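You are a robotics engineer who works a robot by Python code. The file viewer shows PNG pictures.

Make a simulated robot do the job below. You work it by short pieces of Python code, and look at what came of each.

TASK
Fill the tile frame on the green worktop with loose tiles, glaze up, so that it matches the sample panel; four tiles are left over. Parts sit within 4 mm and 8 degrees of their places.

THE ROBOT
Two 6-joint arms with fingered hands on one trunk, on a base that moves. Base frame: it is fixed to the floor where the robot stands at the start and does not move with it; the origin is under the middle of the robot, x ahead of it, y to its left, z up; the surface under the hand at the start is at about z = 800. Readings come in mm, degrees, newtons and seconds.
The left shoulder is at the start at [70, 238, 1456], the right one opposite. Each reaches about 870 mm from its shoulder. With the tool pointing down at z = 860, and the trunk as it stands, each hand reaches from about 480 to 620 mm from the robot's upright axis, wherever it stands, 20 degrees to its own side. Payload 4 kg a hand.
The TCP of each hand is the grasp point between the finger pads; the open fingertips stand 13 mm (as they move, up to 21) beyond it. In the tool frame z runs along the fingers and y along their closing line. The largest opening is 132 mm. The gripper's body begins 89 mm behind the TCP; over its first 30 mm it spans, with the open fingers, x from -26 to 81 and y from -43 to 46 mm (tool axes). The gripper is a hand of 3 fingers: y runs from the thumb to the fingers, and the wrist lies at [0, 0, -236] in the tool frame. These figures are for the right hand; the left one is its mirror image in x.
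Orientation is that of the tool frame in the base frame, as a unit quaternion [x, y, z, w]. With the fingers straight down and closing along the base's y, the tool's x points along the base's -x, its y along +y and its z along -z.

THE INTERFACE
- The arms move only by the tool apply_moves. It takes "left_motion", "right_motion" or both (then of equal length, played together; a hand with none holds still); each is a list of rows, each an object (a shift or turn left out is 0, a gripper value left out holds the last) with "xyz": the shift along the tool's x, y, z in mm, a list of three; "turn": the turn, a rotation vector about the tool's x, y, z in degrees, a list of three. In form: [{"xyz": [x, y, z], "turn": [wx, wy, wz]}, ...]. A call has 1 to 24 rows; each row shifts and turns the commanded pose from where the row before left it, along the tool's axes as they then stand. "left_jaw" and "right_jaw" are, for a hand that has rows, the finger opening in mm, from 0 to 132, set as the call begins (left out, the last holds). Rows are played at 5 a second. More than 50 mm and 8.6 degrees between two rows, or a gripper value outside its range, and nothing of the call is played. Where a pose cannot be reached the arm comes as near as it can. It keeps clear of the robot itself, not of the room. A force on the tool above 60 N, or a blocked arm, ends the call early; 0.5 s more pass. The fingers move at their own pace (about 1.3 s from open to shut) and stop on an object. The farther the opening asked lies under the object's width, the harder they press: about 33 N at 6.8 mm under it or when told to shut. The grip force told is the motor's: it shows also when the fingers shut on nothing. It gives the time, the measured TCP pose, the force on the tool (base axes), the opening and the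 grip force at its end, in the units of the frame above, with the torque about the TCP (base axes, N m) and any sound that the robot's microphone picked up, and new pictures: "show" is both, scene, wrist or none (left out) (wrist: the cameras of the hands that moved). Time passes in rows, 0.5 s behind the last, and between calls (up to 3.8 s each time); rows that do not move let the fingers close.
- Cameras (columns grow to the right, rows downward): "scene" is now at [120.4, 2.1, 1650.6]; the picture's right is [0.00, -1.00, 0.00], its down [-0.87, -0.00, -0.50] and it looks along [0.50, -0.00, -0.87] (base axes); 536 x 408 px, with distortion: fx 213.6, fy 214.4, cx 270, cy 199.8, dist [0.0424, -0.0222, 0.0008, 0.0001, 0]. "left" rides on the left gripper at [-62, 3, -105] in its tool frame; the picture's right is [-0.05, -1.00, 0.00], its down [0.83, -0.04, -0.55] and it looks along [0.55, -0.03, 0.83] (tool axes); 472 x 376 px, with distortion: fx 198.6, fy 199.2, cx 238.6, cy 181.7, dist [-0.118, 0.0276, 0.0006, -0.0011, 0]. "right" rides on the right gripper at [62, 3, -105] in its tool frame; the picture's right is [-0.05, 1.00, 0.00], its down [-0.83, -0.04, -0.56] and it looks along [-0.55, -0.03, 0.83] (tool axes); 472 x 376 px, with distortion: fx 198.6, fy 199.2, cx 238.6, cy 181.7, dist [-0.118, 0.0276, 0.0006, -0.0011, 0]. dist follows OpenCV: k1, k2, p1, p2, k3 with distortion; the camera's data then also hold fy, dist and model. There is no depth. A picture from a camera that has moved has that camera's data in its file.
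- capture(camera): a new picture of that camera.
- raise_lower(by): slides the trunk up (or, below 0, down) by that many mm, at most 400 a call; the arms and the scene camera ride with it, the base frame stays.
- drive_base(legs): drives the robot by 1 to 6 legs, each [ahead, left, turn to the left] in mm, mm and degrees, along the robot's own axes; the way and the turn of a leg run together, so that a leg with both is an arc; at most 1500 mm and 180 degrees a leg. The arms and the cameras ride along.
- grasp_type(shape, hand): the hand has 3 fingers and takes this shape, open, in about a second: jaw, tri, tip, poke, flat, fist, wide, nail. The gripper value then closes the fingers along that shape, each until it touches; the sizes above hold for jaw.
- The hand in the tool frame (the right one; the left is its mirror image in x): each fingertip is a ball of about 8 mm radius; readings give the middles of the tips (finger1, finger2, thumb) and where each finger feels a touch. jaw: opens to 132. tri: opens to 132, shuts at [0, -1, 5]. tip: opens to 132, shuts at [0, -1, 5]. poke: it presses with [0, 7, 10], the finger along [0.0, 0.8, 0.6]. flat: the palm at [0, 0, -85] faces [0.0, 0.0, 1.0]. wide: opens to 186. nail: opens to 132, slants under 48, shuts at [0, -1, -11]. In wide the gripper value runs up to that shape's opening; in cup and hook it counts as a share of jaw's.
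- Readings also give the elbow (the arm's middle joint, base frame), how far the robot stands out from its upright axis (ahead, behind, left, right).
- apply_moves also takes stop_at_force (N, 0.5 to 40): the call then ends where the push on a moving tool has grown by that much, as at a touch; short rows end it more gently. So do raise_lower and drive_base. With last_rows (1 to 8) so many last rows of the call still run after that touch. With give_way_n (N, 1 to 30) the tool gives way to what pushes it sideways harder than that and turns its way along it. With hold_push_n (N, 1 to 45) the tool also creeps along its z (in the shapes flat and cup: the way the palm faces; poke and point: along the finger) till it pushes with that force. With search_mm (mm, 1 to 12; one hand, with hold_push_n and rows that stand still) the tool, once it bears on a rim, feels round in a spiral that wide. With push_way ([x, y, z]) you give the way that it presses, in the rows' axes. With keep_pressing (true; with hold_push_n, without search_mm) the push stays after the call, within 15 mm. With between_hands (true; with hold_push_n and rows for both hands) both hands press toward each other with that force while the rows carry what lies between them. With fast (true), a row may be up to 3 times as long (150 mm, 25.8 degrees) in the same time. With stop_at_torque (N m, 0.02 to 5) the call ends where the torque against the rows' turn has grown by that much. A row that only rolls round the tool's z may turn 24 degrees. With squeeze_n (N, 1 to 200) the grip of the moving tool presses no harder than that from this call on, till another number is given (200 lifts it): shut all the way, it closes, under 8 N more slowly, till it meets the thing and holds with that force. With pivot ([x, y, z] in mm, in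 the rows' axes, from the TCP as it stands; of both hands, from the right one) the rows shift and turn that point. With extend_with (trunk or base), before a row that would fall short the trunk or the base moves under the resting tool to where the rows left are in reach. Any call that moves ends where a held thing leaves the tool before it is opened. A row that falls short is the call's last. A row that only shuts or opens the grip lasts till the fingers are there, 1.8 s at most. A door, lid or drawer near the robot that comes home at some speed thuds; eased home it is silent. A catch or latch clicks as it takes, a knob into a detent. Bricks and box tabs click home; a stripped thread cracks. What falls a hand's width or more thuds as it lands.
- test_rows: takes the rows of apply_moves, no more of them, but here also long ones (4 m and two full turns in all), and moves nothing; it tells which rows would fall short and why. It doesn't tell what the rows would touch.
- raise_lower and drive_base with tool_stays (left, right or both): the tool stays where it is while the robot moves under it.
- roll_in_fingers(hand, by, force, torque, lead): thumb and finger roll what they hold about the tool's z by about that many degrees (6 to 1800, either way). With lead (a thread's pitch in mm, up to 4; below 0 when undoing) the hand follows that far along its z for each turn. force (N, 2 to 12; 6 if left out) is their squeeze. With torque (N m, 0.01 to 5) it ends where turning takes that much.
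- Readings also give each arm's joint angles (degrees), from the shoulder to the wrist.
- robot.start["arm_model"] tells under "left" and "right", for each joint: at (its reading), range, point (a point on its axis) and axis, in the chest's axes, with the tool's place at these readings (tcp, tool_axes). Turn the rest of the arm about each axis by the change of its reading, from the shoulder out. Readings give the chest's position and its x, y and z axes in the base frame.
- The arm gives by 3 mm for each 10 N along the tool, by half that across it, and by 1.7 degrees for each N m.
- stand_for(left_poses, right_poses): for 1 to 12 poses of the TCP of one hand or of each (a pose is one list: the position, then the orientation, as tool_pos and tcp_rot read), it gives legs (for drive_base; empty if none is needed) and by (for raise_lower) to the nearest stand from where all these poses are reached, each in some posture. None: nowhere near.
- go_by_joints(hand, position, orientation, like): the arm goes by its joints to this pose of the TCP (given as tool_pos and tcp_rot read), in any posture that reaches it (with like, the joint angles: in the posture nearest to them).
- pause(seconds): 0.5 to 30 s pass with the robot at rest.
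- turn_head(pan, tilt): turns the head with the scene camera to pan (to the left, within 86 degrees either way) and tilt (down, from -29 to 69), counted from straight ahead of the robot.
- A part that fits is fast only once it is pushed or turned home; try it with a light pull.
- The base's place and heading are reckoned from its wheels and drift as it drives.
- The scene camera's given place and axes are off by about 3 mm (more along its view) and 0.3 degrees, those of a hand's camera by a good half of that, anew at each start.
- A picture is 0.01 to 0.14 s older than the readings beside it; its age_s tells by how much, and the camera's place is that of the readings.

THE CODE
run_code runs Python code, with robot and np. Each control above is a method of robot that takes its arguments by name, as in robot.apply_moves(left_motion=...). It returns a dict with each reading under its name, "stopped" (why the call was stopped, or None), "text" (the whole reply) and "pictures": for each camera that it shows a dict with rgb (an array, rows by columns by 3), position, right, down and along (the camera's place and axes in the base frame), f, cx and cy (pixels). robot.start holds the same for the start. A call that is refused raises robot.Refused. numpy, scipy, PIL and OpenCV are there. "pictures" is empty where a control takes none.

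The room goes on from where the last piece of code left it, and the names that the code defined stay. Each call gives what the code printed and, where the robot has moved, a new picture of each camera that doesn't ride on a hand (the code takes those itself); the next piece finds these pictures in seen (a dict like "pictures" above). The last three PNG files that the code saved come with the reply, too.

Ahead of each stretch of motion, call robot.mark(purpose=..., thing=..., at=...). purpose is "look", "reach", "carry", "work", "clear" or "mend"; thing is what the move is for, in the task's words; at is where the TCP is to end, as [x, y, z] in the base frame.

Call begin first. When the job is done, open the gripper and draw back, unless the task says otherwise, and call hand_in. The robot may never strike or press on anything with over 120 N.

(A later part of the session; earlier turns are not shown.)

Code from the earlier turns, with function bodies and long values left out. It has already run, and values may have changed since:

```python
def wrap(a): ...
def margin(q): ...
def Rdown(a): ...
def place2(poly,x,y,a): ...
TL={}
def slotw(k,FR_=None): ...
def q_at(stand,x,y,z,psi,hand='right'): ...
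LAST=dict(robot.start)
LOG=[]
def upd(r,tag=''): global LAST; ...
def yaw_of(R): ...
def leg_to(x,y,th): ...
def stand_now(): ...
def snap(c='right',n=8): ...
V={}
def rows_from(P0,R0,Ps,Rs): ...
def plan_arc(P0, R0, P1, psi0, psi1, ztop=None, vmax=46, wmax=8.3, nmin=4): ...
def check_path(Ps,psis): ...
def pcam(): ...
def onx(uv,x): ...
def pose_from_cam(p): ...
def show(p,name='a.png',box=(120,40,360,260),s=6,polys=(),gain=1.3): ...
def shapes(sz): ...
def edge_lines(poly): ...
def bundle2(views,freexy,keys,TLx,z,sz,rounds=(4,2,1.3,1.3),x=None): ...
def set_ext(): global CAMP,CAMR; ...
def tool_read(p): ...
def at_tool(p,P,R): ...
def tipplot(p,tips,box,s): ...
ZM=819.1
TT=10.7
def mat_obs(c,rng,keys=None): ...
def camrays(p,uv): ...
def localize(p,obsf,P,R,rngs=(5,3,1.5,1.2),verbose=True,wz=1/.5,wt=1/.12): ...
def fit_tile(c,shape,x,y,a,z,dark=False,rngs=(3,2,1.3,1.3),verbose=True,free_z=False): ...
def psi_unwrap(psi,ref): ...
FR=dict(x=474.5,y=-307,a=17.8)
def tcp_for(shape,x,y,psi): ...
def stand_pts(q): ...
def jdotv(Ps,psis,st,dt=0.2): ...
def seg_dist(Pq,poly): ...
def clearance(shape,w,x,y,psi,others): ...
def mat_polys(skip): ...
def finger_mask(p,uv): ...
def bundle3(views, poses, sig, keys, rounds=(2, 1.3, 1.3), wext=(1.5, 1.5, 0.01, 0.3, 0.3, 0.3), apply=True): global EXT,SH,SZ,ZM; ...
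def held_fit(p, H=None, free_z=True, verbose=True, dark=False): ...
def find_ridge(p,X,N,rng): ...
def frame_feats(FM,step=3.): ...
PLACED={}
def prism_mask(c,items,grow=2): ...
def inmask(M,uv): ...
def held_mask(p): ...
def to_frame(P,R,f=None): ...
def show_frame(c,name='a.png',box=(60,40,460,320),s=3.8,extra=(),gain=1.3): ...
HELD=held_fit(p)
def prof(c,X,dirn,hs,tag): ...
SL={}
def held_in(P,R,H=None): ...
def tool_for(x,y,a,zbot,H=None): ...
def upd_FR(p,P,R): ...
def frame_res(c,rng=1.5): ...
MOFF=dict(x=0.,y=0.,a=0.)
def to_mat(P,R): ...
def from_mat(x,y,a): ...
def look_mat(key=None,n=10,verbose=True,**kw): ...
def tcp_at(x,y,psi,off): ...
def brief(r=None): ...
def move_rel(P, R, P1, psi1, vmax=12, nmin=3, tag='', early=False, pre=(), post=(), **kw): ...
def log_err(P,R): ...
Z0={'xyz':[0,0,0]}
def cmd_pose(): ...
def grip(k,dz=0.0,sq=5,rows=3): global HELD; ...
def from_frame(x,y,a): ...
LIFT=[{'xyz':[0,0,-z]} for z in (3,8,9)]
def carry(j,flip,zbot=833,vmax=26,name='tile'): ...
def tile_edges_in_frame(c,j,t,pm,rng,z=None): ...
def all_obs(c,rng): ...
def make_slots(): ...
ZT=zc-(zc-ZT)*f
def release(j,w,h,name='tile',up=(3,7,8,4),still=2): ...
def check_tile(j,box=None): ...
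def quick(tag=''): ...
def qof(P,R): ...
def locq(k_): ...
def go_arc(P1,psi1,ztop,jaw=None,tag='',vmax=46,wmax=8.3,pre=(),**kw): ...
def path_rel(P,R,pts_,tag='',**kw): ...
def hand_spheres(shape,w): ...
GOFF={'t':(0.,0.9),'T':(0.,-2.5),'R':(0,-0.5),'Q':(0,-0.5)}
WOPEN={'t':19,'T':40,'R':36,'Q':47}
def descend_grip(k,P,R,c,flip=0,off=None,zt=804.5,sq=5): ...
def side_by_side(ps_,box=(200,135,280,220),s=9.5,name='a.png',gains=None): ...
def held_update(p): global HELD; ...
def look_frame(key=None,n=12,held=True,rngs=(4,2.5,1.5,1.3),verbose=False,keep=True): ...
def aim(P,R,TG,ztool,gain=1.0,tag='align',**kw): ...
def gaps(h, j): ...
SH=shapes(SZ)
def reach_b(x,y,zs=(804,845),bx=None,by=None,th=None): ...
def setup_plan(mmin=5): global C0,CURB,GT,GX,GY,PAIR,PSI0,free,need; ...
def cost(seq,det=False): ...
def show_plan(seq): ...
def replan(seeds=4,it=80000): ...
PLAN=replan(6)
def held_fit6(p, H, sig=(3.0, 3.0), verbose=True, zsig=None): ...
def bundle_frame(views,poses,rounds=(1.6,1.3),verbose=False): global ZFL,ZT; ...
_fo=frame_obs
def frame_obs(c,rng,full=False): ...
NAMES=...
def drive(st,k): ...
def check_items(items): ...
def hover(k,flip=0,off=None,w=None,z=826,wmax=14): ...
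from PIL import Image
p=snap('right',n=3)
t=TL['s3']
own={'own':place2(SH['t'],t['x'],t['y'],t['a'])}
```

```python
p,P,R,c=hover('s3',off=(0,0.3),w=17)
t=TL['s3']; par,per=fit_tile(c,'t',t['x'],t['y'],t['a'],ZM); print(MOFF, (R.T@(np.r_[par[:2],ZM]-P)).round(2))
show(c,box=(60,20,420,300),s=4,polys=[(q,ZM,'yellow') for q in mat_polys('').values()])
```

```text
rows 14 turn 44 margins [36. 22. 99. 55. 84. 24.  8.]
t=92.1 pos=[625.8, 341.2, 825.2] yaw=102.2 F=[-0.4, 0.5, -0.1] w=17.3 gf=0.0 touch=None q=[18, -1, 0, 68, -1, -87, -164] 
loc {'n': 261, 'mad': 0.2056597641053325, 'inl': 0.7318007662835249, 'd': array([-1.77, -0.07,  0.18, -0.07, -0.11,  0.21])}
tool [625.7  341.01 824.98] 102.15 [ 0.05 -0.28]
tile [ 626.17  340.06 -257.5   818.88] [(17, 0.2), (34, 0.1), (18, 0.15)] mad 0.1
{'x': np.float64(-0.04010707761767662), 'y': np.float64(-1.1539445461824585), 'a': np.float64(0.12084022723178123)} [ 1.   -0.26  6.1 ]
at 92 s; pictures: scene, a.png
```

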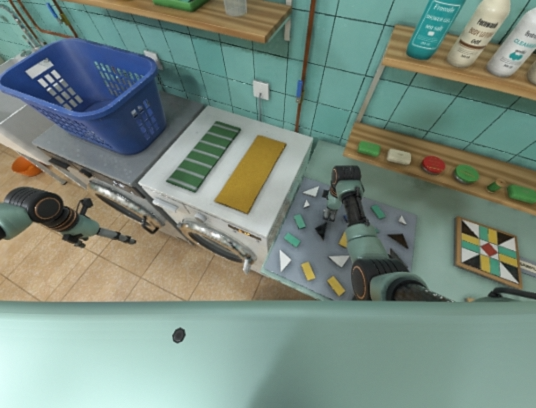

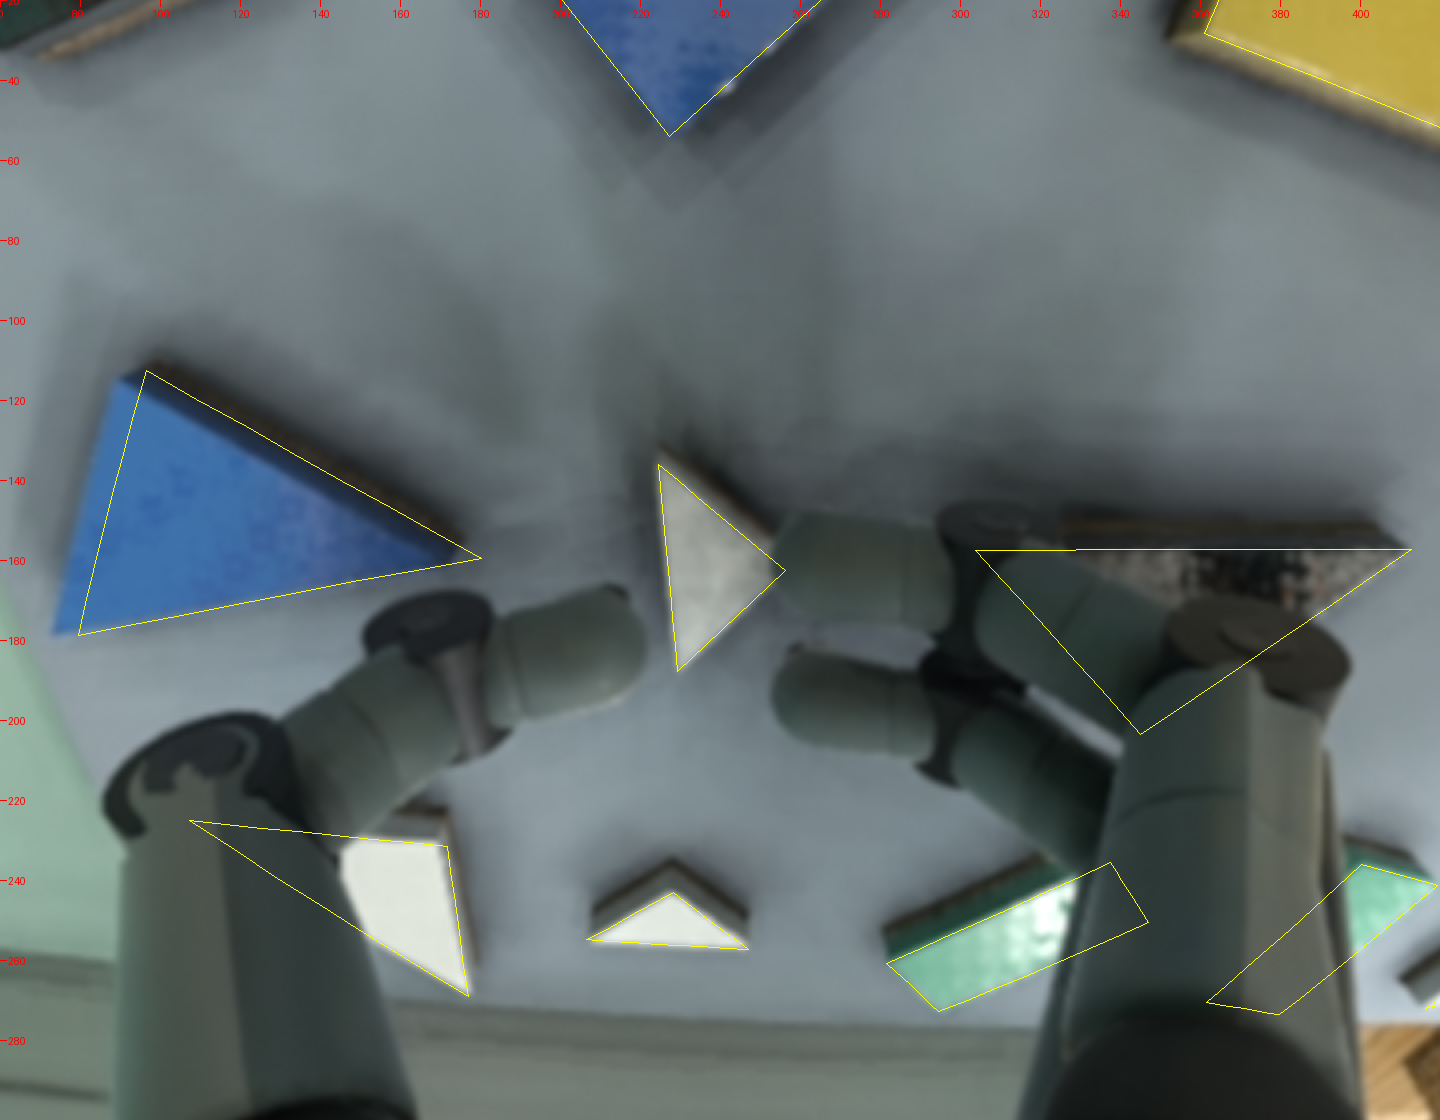

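```python
t=TL['xB']; par,per=fit_tile(c,'T',t['x']+4,t['y']+1,t['a'],ZM,rngs=(4,3,2,1.3,1.3)); 
print(t)
t.update(x=par[0],y=par[1],a=par[2])
for k in ['B3','xb','Y2','s2','W1','G3']:
    t=TL[k]; print(k,np.round([t['x'],t['y'],t['a']],1),end=' '); fit_tile(c,t['s'],t['x'],t['y'],t['a'],ZM,dark=k[0]=='B')
t=TL['s3']
for oy in (0.9,0,-1,-2.3,-4):
    x,y=tcp_at(t['x'],t['y'],t['a'],(0,oy)); o=mat_polys('s3')
    print(oy,[clearance('nail',w,x,y,t['a'],{k:o[k]}) for k in ('xB','B3') for w in (17,9)])
show(c,box=(60,20,420,300),s=4,polys=[(q,ZM,'yellow') for q in mat_polys('').values()])
```

```text
tile [ 710.39  345.61 -160.96  818.88] [(52, 0.0), (75, -0.0), (51, -0.0)] mad 0.1
{'s': 'T', 'x': np.float64(704.8537980877338), 'y': np.float64(343.74487124703177), 'a': np.float64(-160.3495449069812), 'fit': True}
B3 [542.3 334.6  10.3] tile [542.83 334.22  10.59 818.88] [(18, -0.01), None, None] mad 0.11
xb [632.2 248.3  48.6] tile [632.11 248.23  49.98 818.88] [None, None, None, (24, 0.01)] mad 0.11
Y2 [548.1 242.8  -3.7] tile [548.04 242.88  -3.71 818.88] [(53, 0.01), (9, -0.0), None, (9, 0.0)] mad 0.11
s2 [ 620.4  431.8 -176.3] tile [ 620.14  431.77 -174.32  818.88] [(22, 0.0), (34, -0.0), (22, -0.01)] mad 0.1
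W1 [ 688.   432.3 -222. ] tile [ 689.3   432.56 -219.    818.88] [(5, -0.01), (26, 0.0), (52, 0.0)] mad 0.1
G3 [536.5 426.8  46.4] tile [536.35 426.87  46.02 818.88] [(21, -0.01), None, (34, 0.01), (24, 0.02)] mad 0.09
0.9 [(-0.9, 'xB'), (2.0, 'xB'), (4.8, 'B3'), (7.7, 'B3')]
0 [(-0.3, 'xB'), (2.8, 'xB'), (4.3, 'B3'), (7.0, 'B3')]
-1 [(0.4, 'xB'), (3.6, 'xB'), (3.7, 'B3'), (6.3, 'B3')]
-2.3 [(1.4, 'xB'), (4.8, 'xB'), (3.0, 'B3'), (5.3, 'B3')]
-4 [(2.8, 'xB'), (6.3, 'xB'), (2.3, 'B3'), (4.3, 'B3')]
at 92 s; pictures: a.png
```

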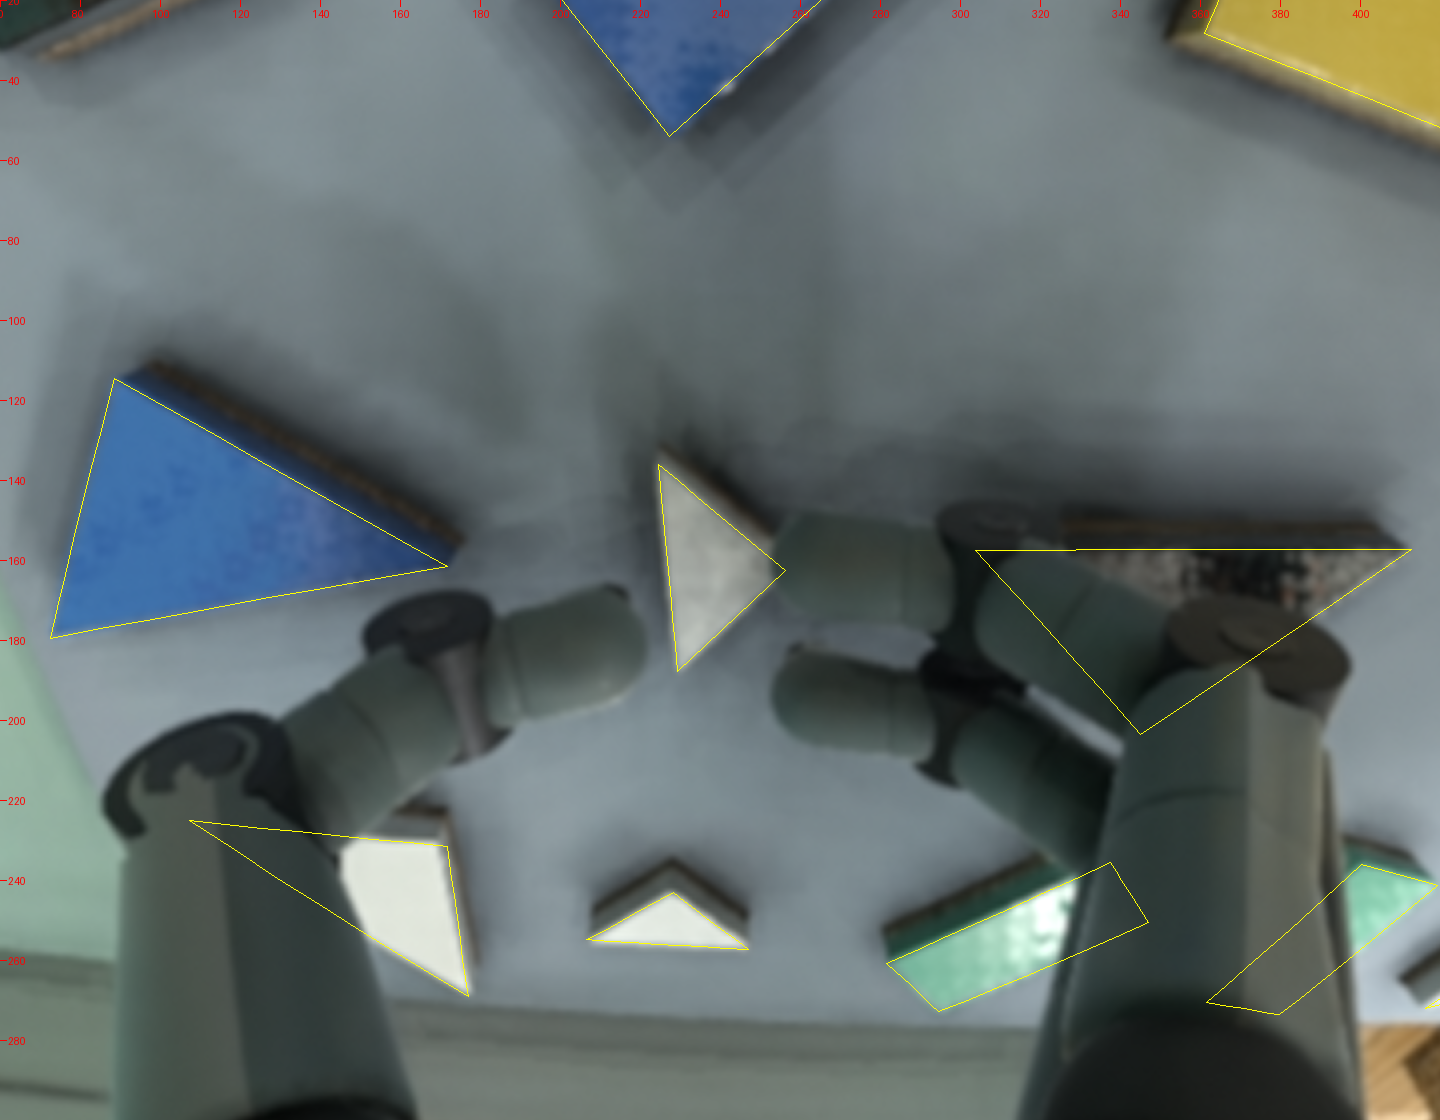

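```python
p,P,R,c,par=descend_grip('s3',P,R,c,off=(0,-1.3))
print(LAST['right_fingertips'])
show(c,box=(130,100,330,240),s=7,polys=[(place2(SH['t'],*par[:3]),ZM,'yellow')])
```

```text
tile [ 626.17  340.06 -257.5   818.88] [(17, 0.2), (34, 0.1), (18, 0.15)] mad 0.1
t=93.2 pos=[624.4, 339.2, 805.9] yaw=102.8 F=[-0.7, -0.4, 0.8] w=17.3 gf=0.0 touch=None q=[19, -1, 0, 64, -1, -83, -165] 
tool [624.78 338.66 805.53] 102.6 [-0.03 -0.32]
  move [ -0.79  -1.23 -21.13] error [-0.12 -1.12  1.69] 0.11
tile in tool [ -0.94  -1.63 -13.36]
t=94.3 pos=[623.0, 337.9, 805.6] yaw=102.8 F=[-0.1, 0.0, 2.3] w=8.8 gf=4.8 touch=[[7.9, 6.8, -6.2], [-8.2, 6.9, -5.3], [0.6, -6.9, -11.8]] q=[19, -1, 0, 64, -1, -83, -165] 
tool [624.61 338.4  804.85] 102.63 [-0.05 -0.31]
tile [ 624.37  339.24 -257.27  818.88] [(8, 0.08), (19, 0.09), (7, 0.22)] mad 0.09
HELD {'k': 's3', 's': 't', 'x': -0.79, 'y': 0.08, 'z': -14.04, 'a': 0.1}
[[11.3, 10.9, -11.4], [-12.4, 10.5, -11.1], [-0.4, -13.6, -12.4]]
at 94 s; pictures: scene, a.png
```

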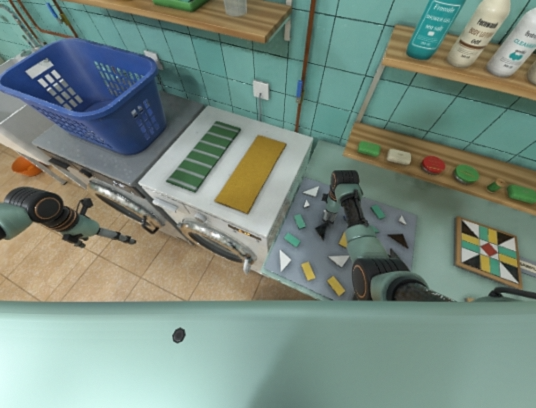

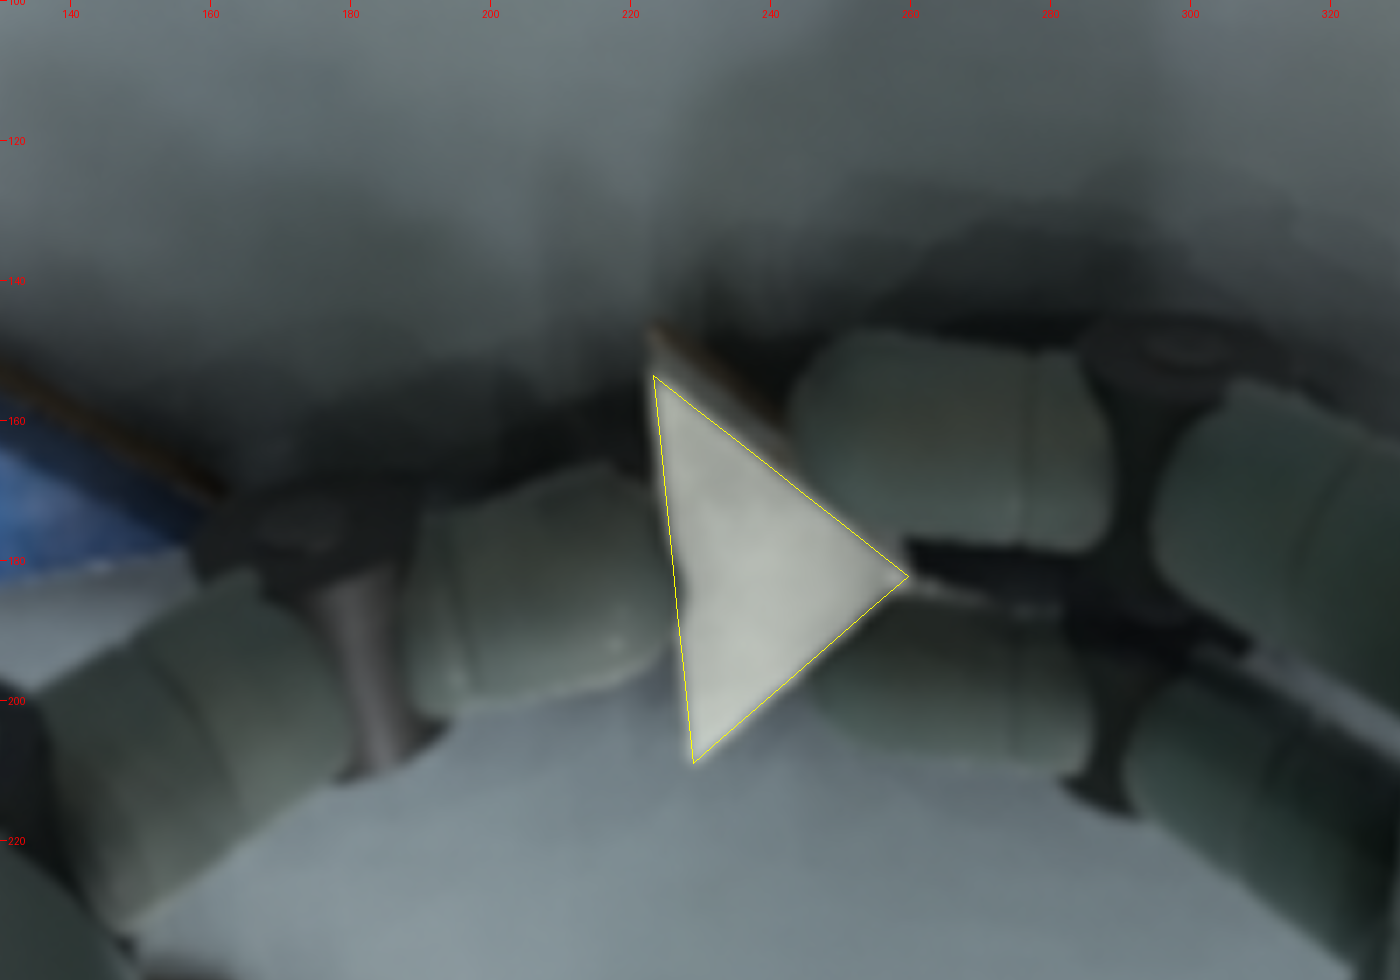

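```python
def go_arc(P1,psi1,ztop,jaw=None,tag='',vmax=46,wmax=8.3,pre=(),mid=None,**kw):
    P0,R0=cmd_pose(); a0=yaw_of(R0); Pa=P0+R0@np.sum([r['xyz'] for r in pre],0) if pre else P0
    q1=q_at(stand_now(),*P1,psi1); assert q1 is not None,'out of reach'
    best=None
    for d in (wrap(psi1-a0),wrap(psi1-a0)+360,wrap(psi1-a0)-360):
        Ps,Rs,psis=plan_arc(Pa,R0,np.array(P1,float),a0,a0+d,ztop,vmax=vmax,wmax=wmax); c=check_path(np.vstack([Pa,Ps]),np.r_[a0,psis])
        if c is not None and c[1]<60 and (best is None or len(Ps)<len(best[0])): best=(Ps,Rs,c,d)
    assert best is not None,'no path'
    Ps,Rs,c,d=best; print('rows',len(Ps)+len(pre),'turn',round(d),'margins',c[0]); assert c[0].min()>0.5
    rows=list(pre)+rows_from(Pa,R0,Ps,Rs); n=len(rows); parts=[rows] if n<=24 else [rows[:n//2],rows[n//2:]]
    if max(np.linalg.norm(r_.get('turn',0)) for r_ in rows)>8.55: kw['fast']=True
    for i,rw in enumerate(parts):
        tx=robot.test_rows(right_motion=rw)['text']; assert 'every row is in reach' in tx,tx
        a=dict(right_motion=rw,**kw)
        if jaw is not None and i==0: a['right_jaw']=float(jaw)
        r=upd(robot.apply_moves(**a),tag); brief()
        if r['stopped']: break
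        if mid and i<len(parts)-1 and not mid(): r=dict(r,stopped='mid check'); break
    return r
def mid_ok():
    p=snap(n=4); V['mid']=p; held_update(p); return HELD['z']<-11.8
def carry(j,flip,zbot=833,vmax=26,name='tile',wmax=8.3):
    s=SL[j]; Pt,psi=tool_for(s['x'],s['y'],s['a']+flip,zbot); x,y,a=from_frame(Pt[0],Pt[1],psi)
    robot.mark(purpose='carry',thing=name,at=[float(x),float(y),816.])
    return go_arc([x,y,Pt[2]],a,Pt[2]+3,tag='carry',vmax=vmax,wmax=wmax,pre=LIFT,mid=mid_ok)
HELD['x0']=HELD['x']
r=carry('s@0',0,zbot=832,vmax=26,name=NAMES['s']); print(r['stopped'])
if not r['stopped']:
    p,P,R,c=look_frame('s0h',rngs=(9,6,3,1.5,1.3)); print(FR)
    show_frame(c,extra=[(place2(SH[q['s']],q['x'],q['y'],q['a']),ZT,'yellow') for q in PLACED.values()])
```

```text
rows 30 turn -130 margins [12. 22. 99. 50. 57. 25.  7.]
t=98.2 pos=[563.9, 69.1, 833.9] yaw=46.2 F=[-0.3, -0.2, -0.5] w=7.3 gf=5.7 touch=[[6.2, 6.4, -8.2], [-7.5, 5.6, -6.3], [-0.3, -7.2, -10.8]] q=[-16, 39, 0, 96, 38, -78, -105] 
held [ -0.6    0.32 -13.24   0.15] [(8, 0.17), (19, 0.11), (7, 0.37)]
t=101.8 pos=[487.3, -275.1, 828.6] yaw=-26.7 F=[0.3, 0.1, 0.0] w=7.0 gf=5.2 touch=[[7.3, 6.1, -8.6], [-7.5, 4.8, -7.9], [0.4, -7.0, -10.1]] q=[-52, 69, 0, 60, 109, -37, -86] 
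None
held [ -0.18  -0.14 -11.35  -0.78] [(8, 0.09), (20, 0.07), (7, 0.59)]
tool [ 18.54  22.64 829.52] -44.82 [ 0.09 -0.14] tile [ 18.56  22.44 -45.59 840.86] n=347 inl=0.97 d=[-0.11  2.16  0.94]
{'x': np.float64(476.15858293241774), 'y': np.float64(-302.83091067094324), 'a': np.float64(18.13043721390079)}
at 102 s; pictures: scene, a.png
```

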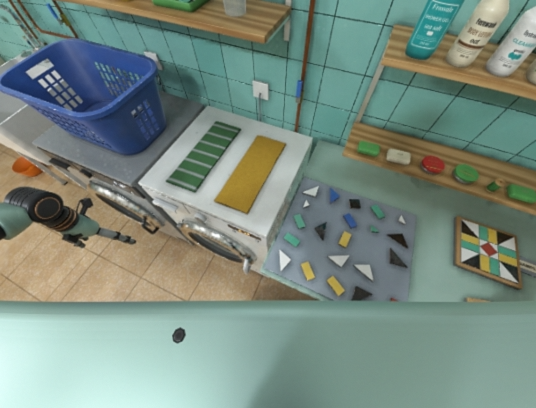

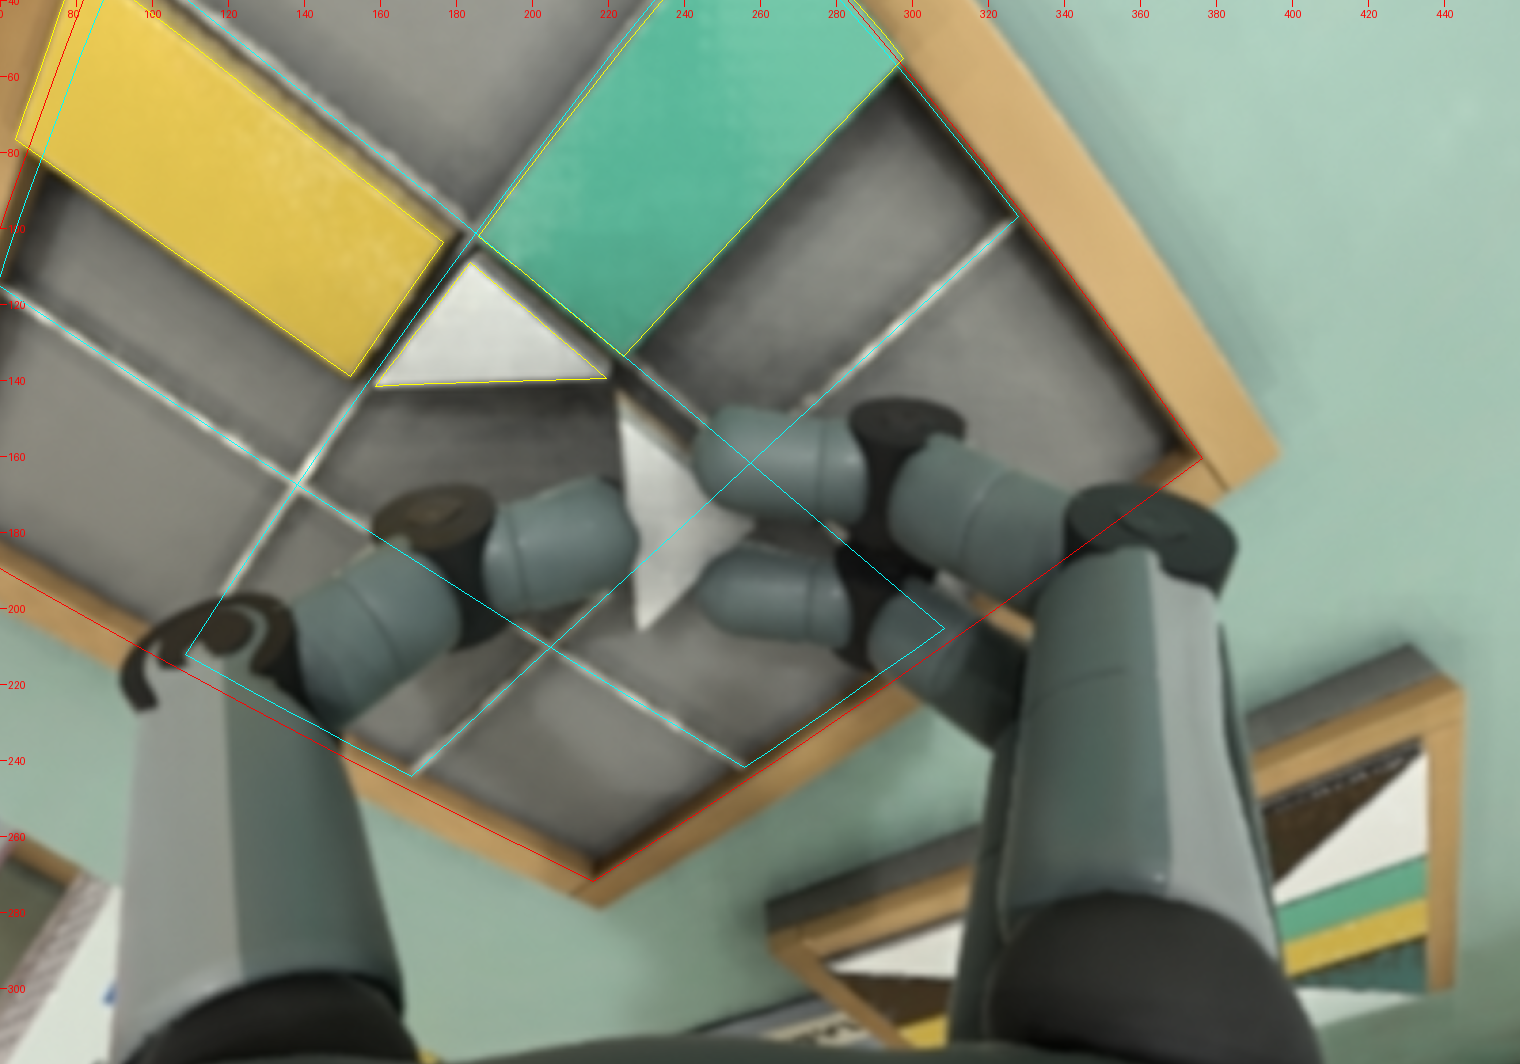

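```python
print(HELD,LAST['right_fingertips'])
for z in (-12,-11,-10,-9):
    H=held_fit(p,dict(HELD,z=z,x=-0.79+0.67*(z-HELD['z'])*0),free_z=False)
for z0 in (-11,-10): w6,par6=held_fit6(p,dict(HELD,z=z0),sig=(6,6))
H=held_fit(p,dict(HELD,z=-10.5,x=-.79),free_z=True)
R0=Rdown(0); c0=at_tool(p,np.zeros(3),R0); v=R0@np.array([H['x'],H['y'],H['z']])
show(c0,box=(180,120,300,220),s=12,polys=[(place2(SH['t'],v[0],v[1],H['a']),v[2],'yellow'),(place2(SH['t'],v[0],v[1],H['a']),v[2]-TT,'red')])
```

```text
{'k': 's3', 's': 't', 'x': np.float64(-0.17797128747639646), 'y': np.float64(-0.1362234377278455), 'z': np.float64(-11.345257456405854), 'a': np.float64(-0.7773115168126091), 'x0': np.float64(-0.7937972936984303)} [[11.3, 10.9, -11.4], [-11.3, 9.8, -11.4], [0.3, -14.1, -10.3]]
held [  0.11  -0.07 -12.    -0.78] [(8, 0.1), (20, 0.08), (7, 0.39)]
held [ -0.34  -0.18 -11.    -0.82] [(8, 0.07), (20, 0.07), (7, 0.81)]
held [ -0.74  -0.3  -10.    -0.84] [(8, 0.03), (19, -0.0), (4, 1.08)]
held [-1.16 -0.41 -9.   -0.83] [(8, -0.01), (19, 0.0), None]
[  0.21  -0.07 -12.23] yaw -0.82 tilt [-2.02 -0.97] [-0.0, -0.01, -0.01]
[  0.3   -0.06 -12.39] yaw -0.84 tilt [-2.1  -0.81] [-0.01, 0.01, 0.01]
held [  0.78   0.01 -13.24  -0.87] [(8, -0.03), (20, -0.01), (7, -0.0)]
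at 102 s; pictures: a.png
```

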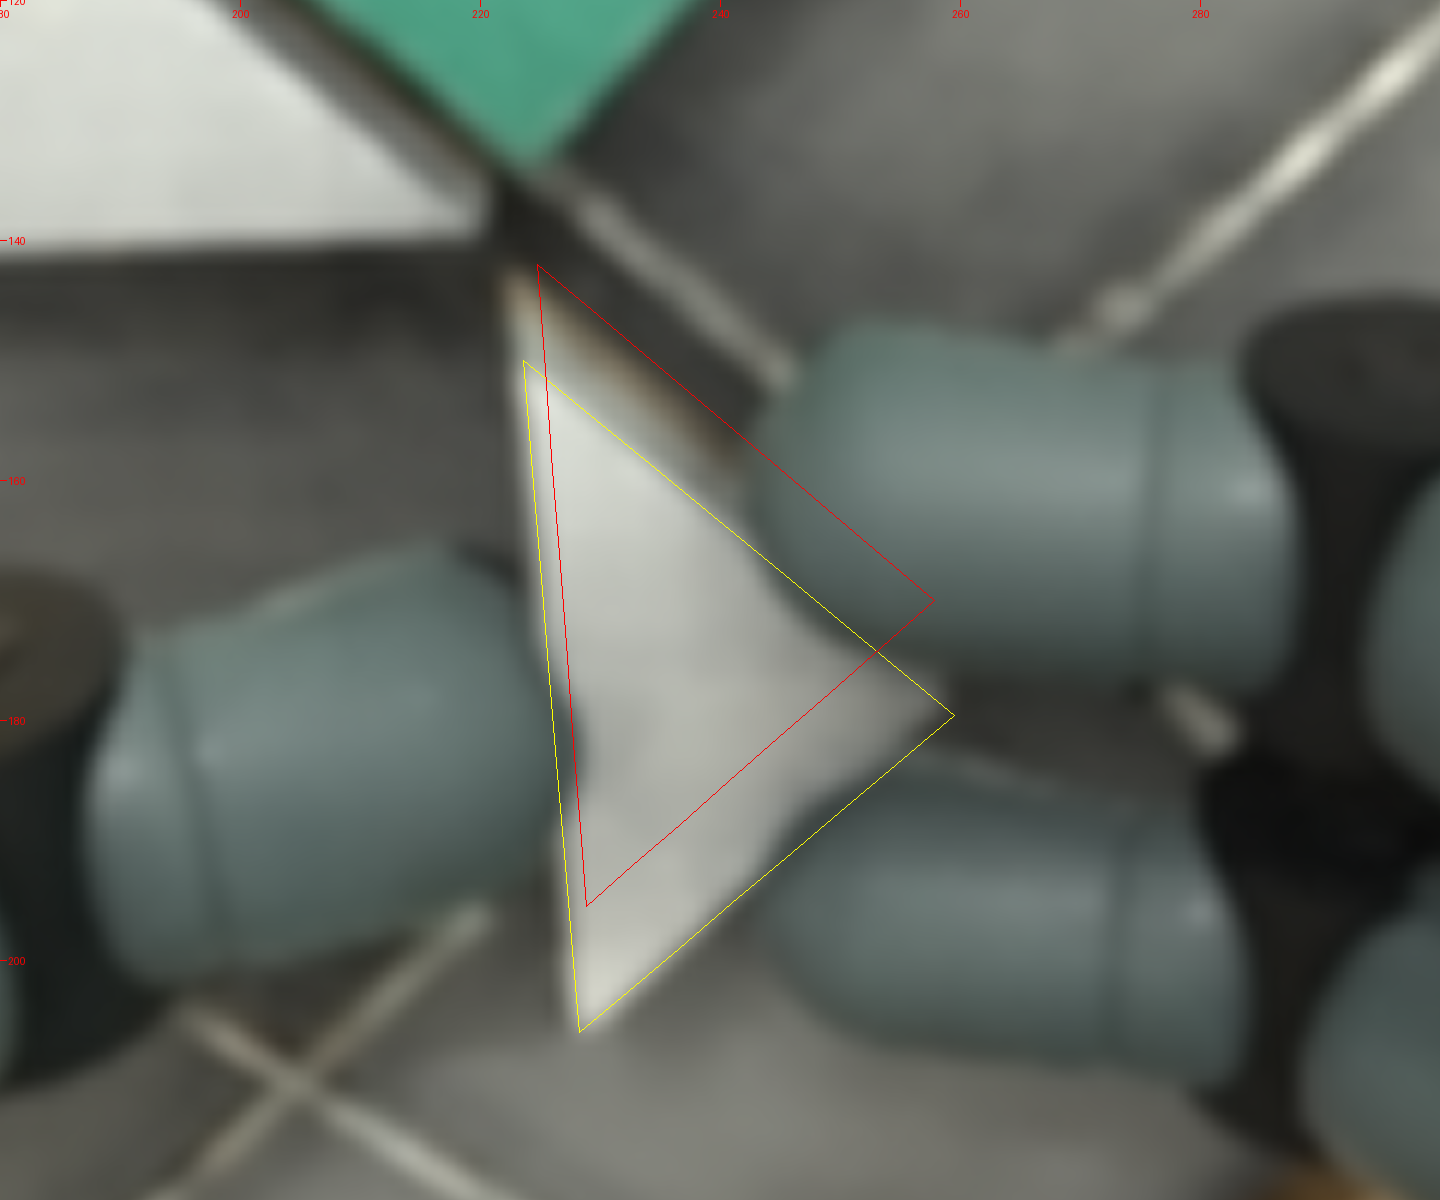

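```python
HELD.update(x=0.0,y=-1.5,z=-11.0,a=-0.8,x0=0.0)
Pt,psi=tool_for(19.5,19.5,-45,0); Pt[2]=814.0; print(P,Pt,psi)
r=move_rel(P,R,Pt,psi,vmax=8,nmin=3,tag='down',early=True)
p,P,R,c=look_frame('s0d'); log_err(P,R); print(LAST['right_fingertips'])
H=HELD; h=held_in(P,R); print(gaps(h,'s@0'))
show_frame(c,box=(180,110,300,220),s=11,extra=[(place2(SH['t'],*h[:3]),h[3],'yellow'),(place2(SH['t'],*h[:3]),h[3]-TT,'red')])
```

```text
[ 18.54377057  22.63596803 829.51796321] [ 20.54574765  20.57536591 814.        ] -44.2
t=102.7 pos=[489.8, -276.3, 812.2] yaw=-26.1 F=[0.5, 0.1, -0.3] w=6.9 gf=4.7 touch=[[7.5, 6.4, -8.6], [-6.0, 5.4, -9.1], [0.0, -7.4, -11.3]] q=[-43, 63, 0, 54, 101, -42, -88] 
held [ -0.17  -0.06 -11.81  -0.79] [(7, 0.13), (20, -0.0), (7, 0.08)]
tool [ 20.23  20.16 812.58] -44.24 [-0.05 -0.1 ] tile [ 20.31  20.02 -45.03 824.38] n=316 inl=0.96 d=[-1.   -0.56  0.6 ]
  move [  2.    -2.06 -15.52] error [-0.32 -0.42 -1.42] -0.04
[[11.3, 10.9, -11.4], [-11.3, 9.8, -11.4], [0.3, -14.1, -10.3]]
{'+x': 0.21, '+y': 0.51, 's@1': 2.95}
at 103 s; pictures: scene, a.png
```

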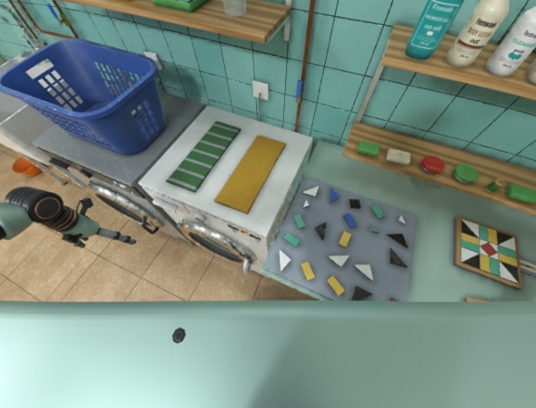

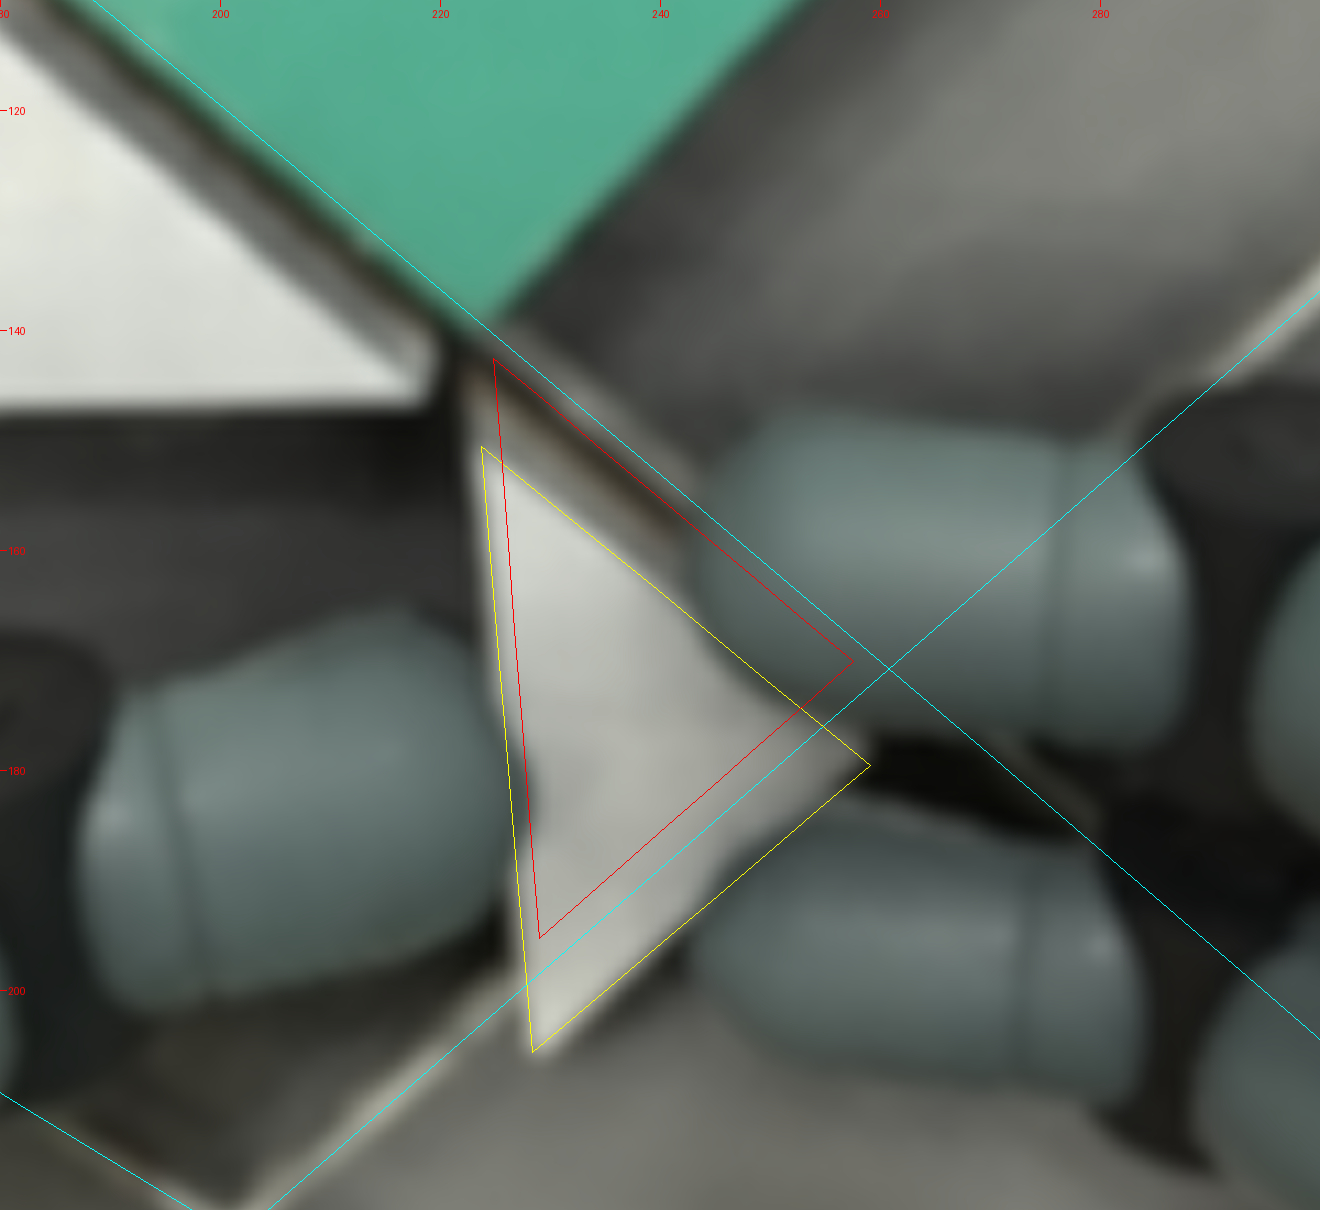

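```python
r=move_rel(P,R,P+[0.45,0.65,0.1],yaw_of(R),vmax=8,nmin=2,tag='trim')
p,P,R,c=look_frame('s0d'); log_err(P,R); h=held_in(P,R); print(gaps(h,'s@0'))
show_frame(c,name='b.png',box=(180,110,300,220),s=8,extra=[(place2(SH['t'],*h[:3]),h[3],'yellow'),(place2(SH['t'],*h[:3]),h[3]-TT,'red')])
if max(h[0],h[1])<21.4:
    p,P,R,c=release('s@0',19,(h[0]-.7,h[1]-.7,h[2]),name=NAMES['s'])
```

```text
t=103.2 pos=[489.7, -276.3, 812.2] yaw=-26.1 F=[0.6, -0.4, 0.7] w=6.9 gf=5.2 touch=[[7.3, 5.8, -9.5], [-7.0, 5.4, -9.1], [-0.6, -7.1, -10.8]] q=[-43, 63, 0, 54, 101, -42, -88] 
held [ -0.03  -0.05 -12.02  -0.83] [(7, 0.09), (20, 0.01), (7, 0.11)]
tool [ 20.2   20.19 812.59] -44.24 [-0.04 -0.14] tile [ 20.19  20.16 -45.07 824.61] n=316 inl=0.96 d=[ 0.04 -0.01  0.59]
  move [0.45 0.65 0.1 ] error [-0.48 -0.62 -0.09] -0.0
{'+x': 0.33, '+y': 0.35, 's@1': 2.98}
t=105.7 pos=[490.6, -274.1, 834.4] yaw=-26.1 F=[0.4, -0.9, -0.5] w=19.3 gf=0.1 touch=None q=[-54, 70, 0, 61, 111, -37, -86] 
tool [ 21.28  21.78 834.83] -44.22 [ 0.   -0.13] tile  n=346 inl=0.96 d=[-0.06 -0.65 -0.  ]
tile [ 19.2   20.41 -45.23 824.18] [(16, 0.04), (34, 0.0), (21, -0.01)] mad 0.1
tile [ 19.68  19.81 -45.26 822.89] [(17, 0.29), (34, 0.06), (21, 0.09)] mad 0.1
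off slot [-0.11  0.02 -0.26] free z 1.28
at 106 s; pictures: scene, b.png, a.png
```

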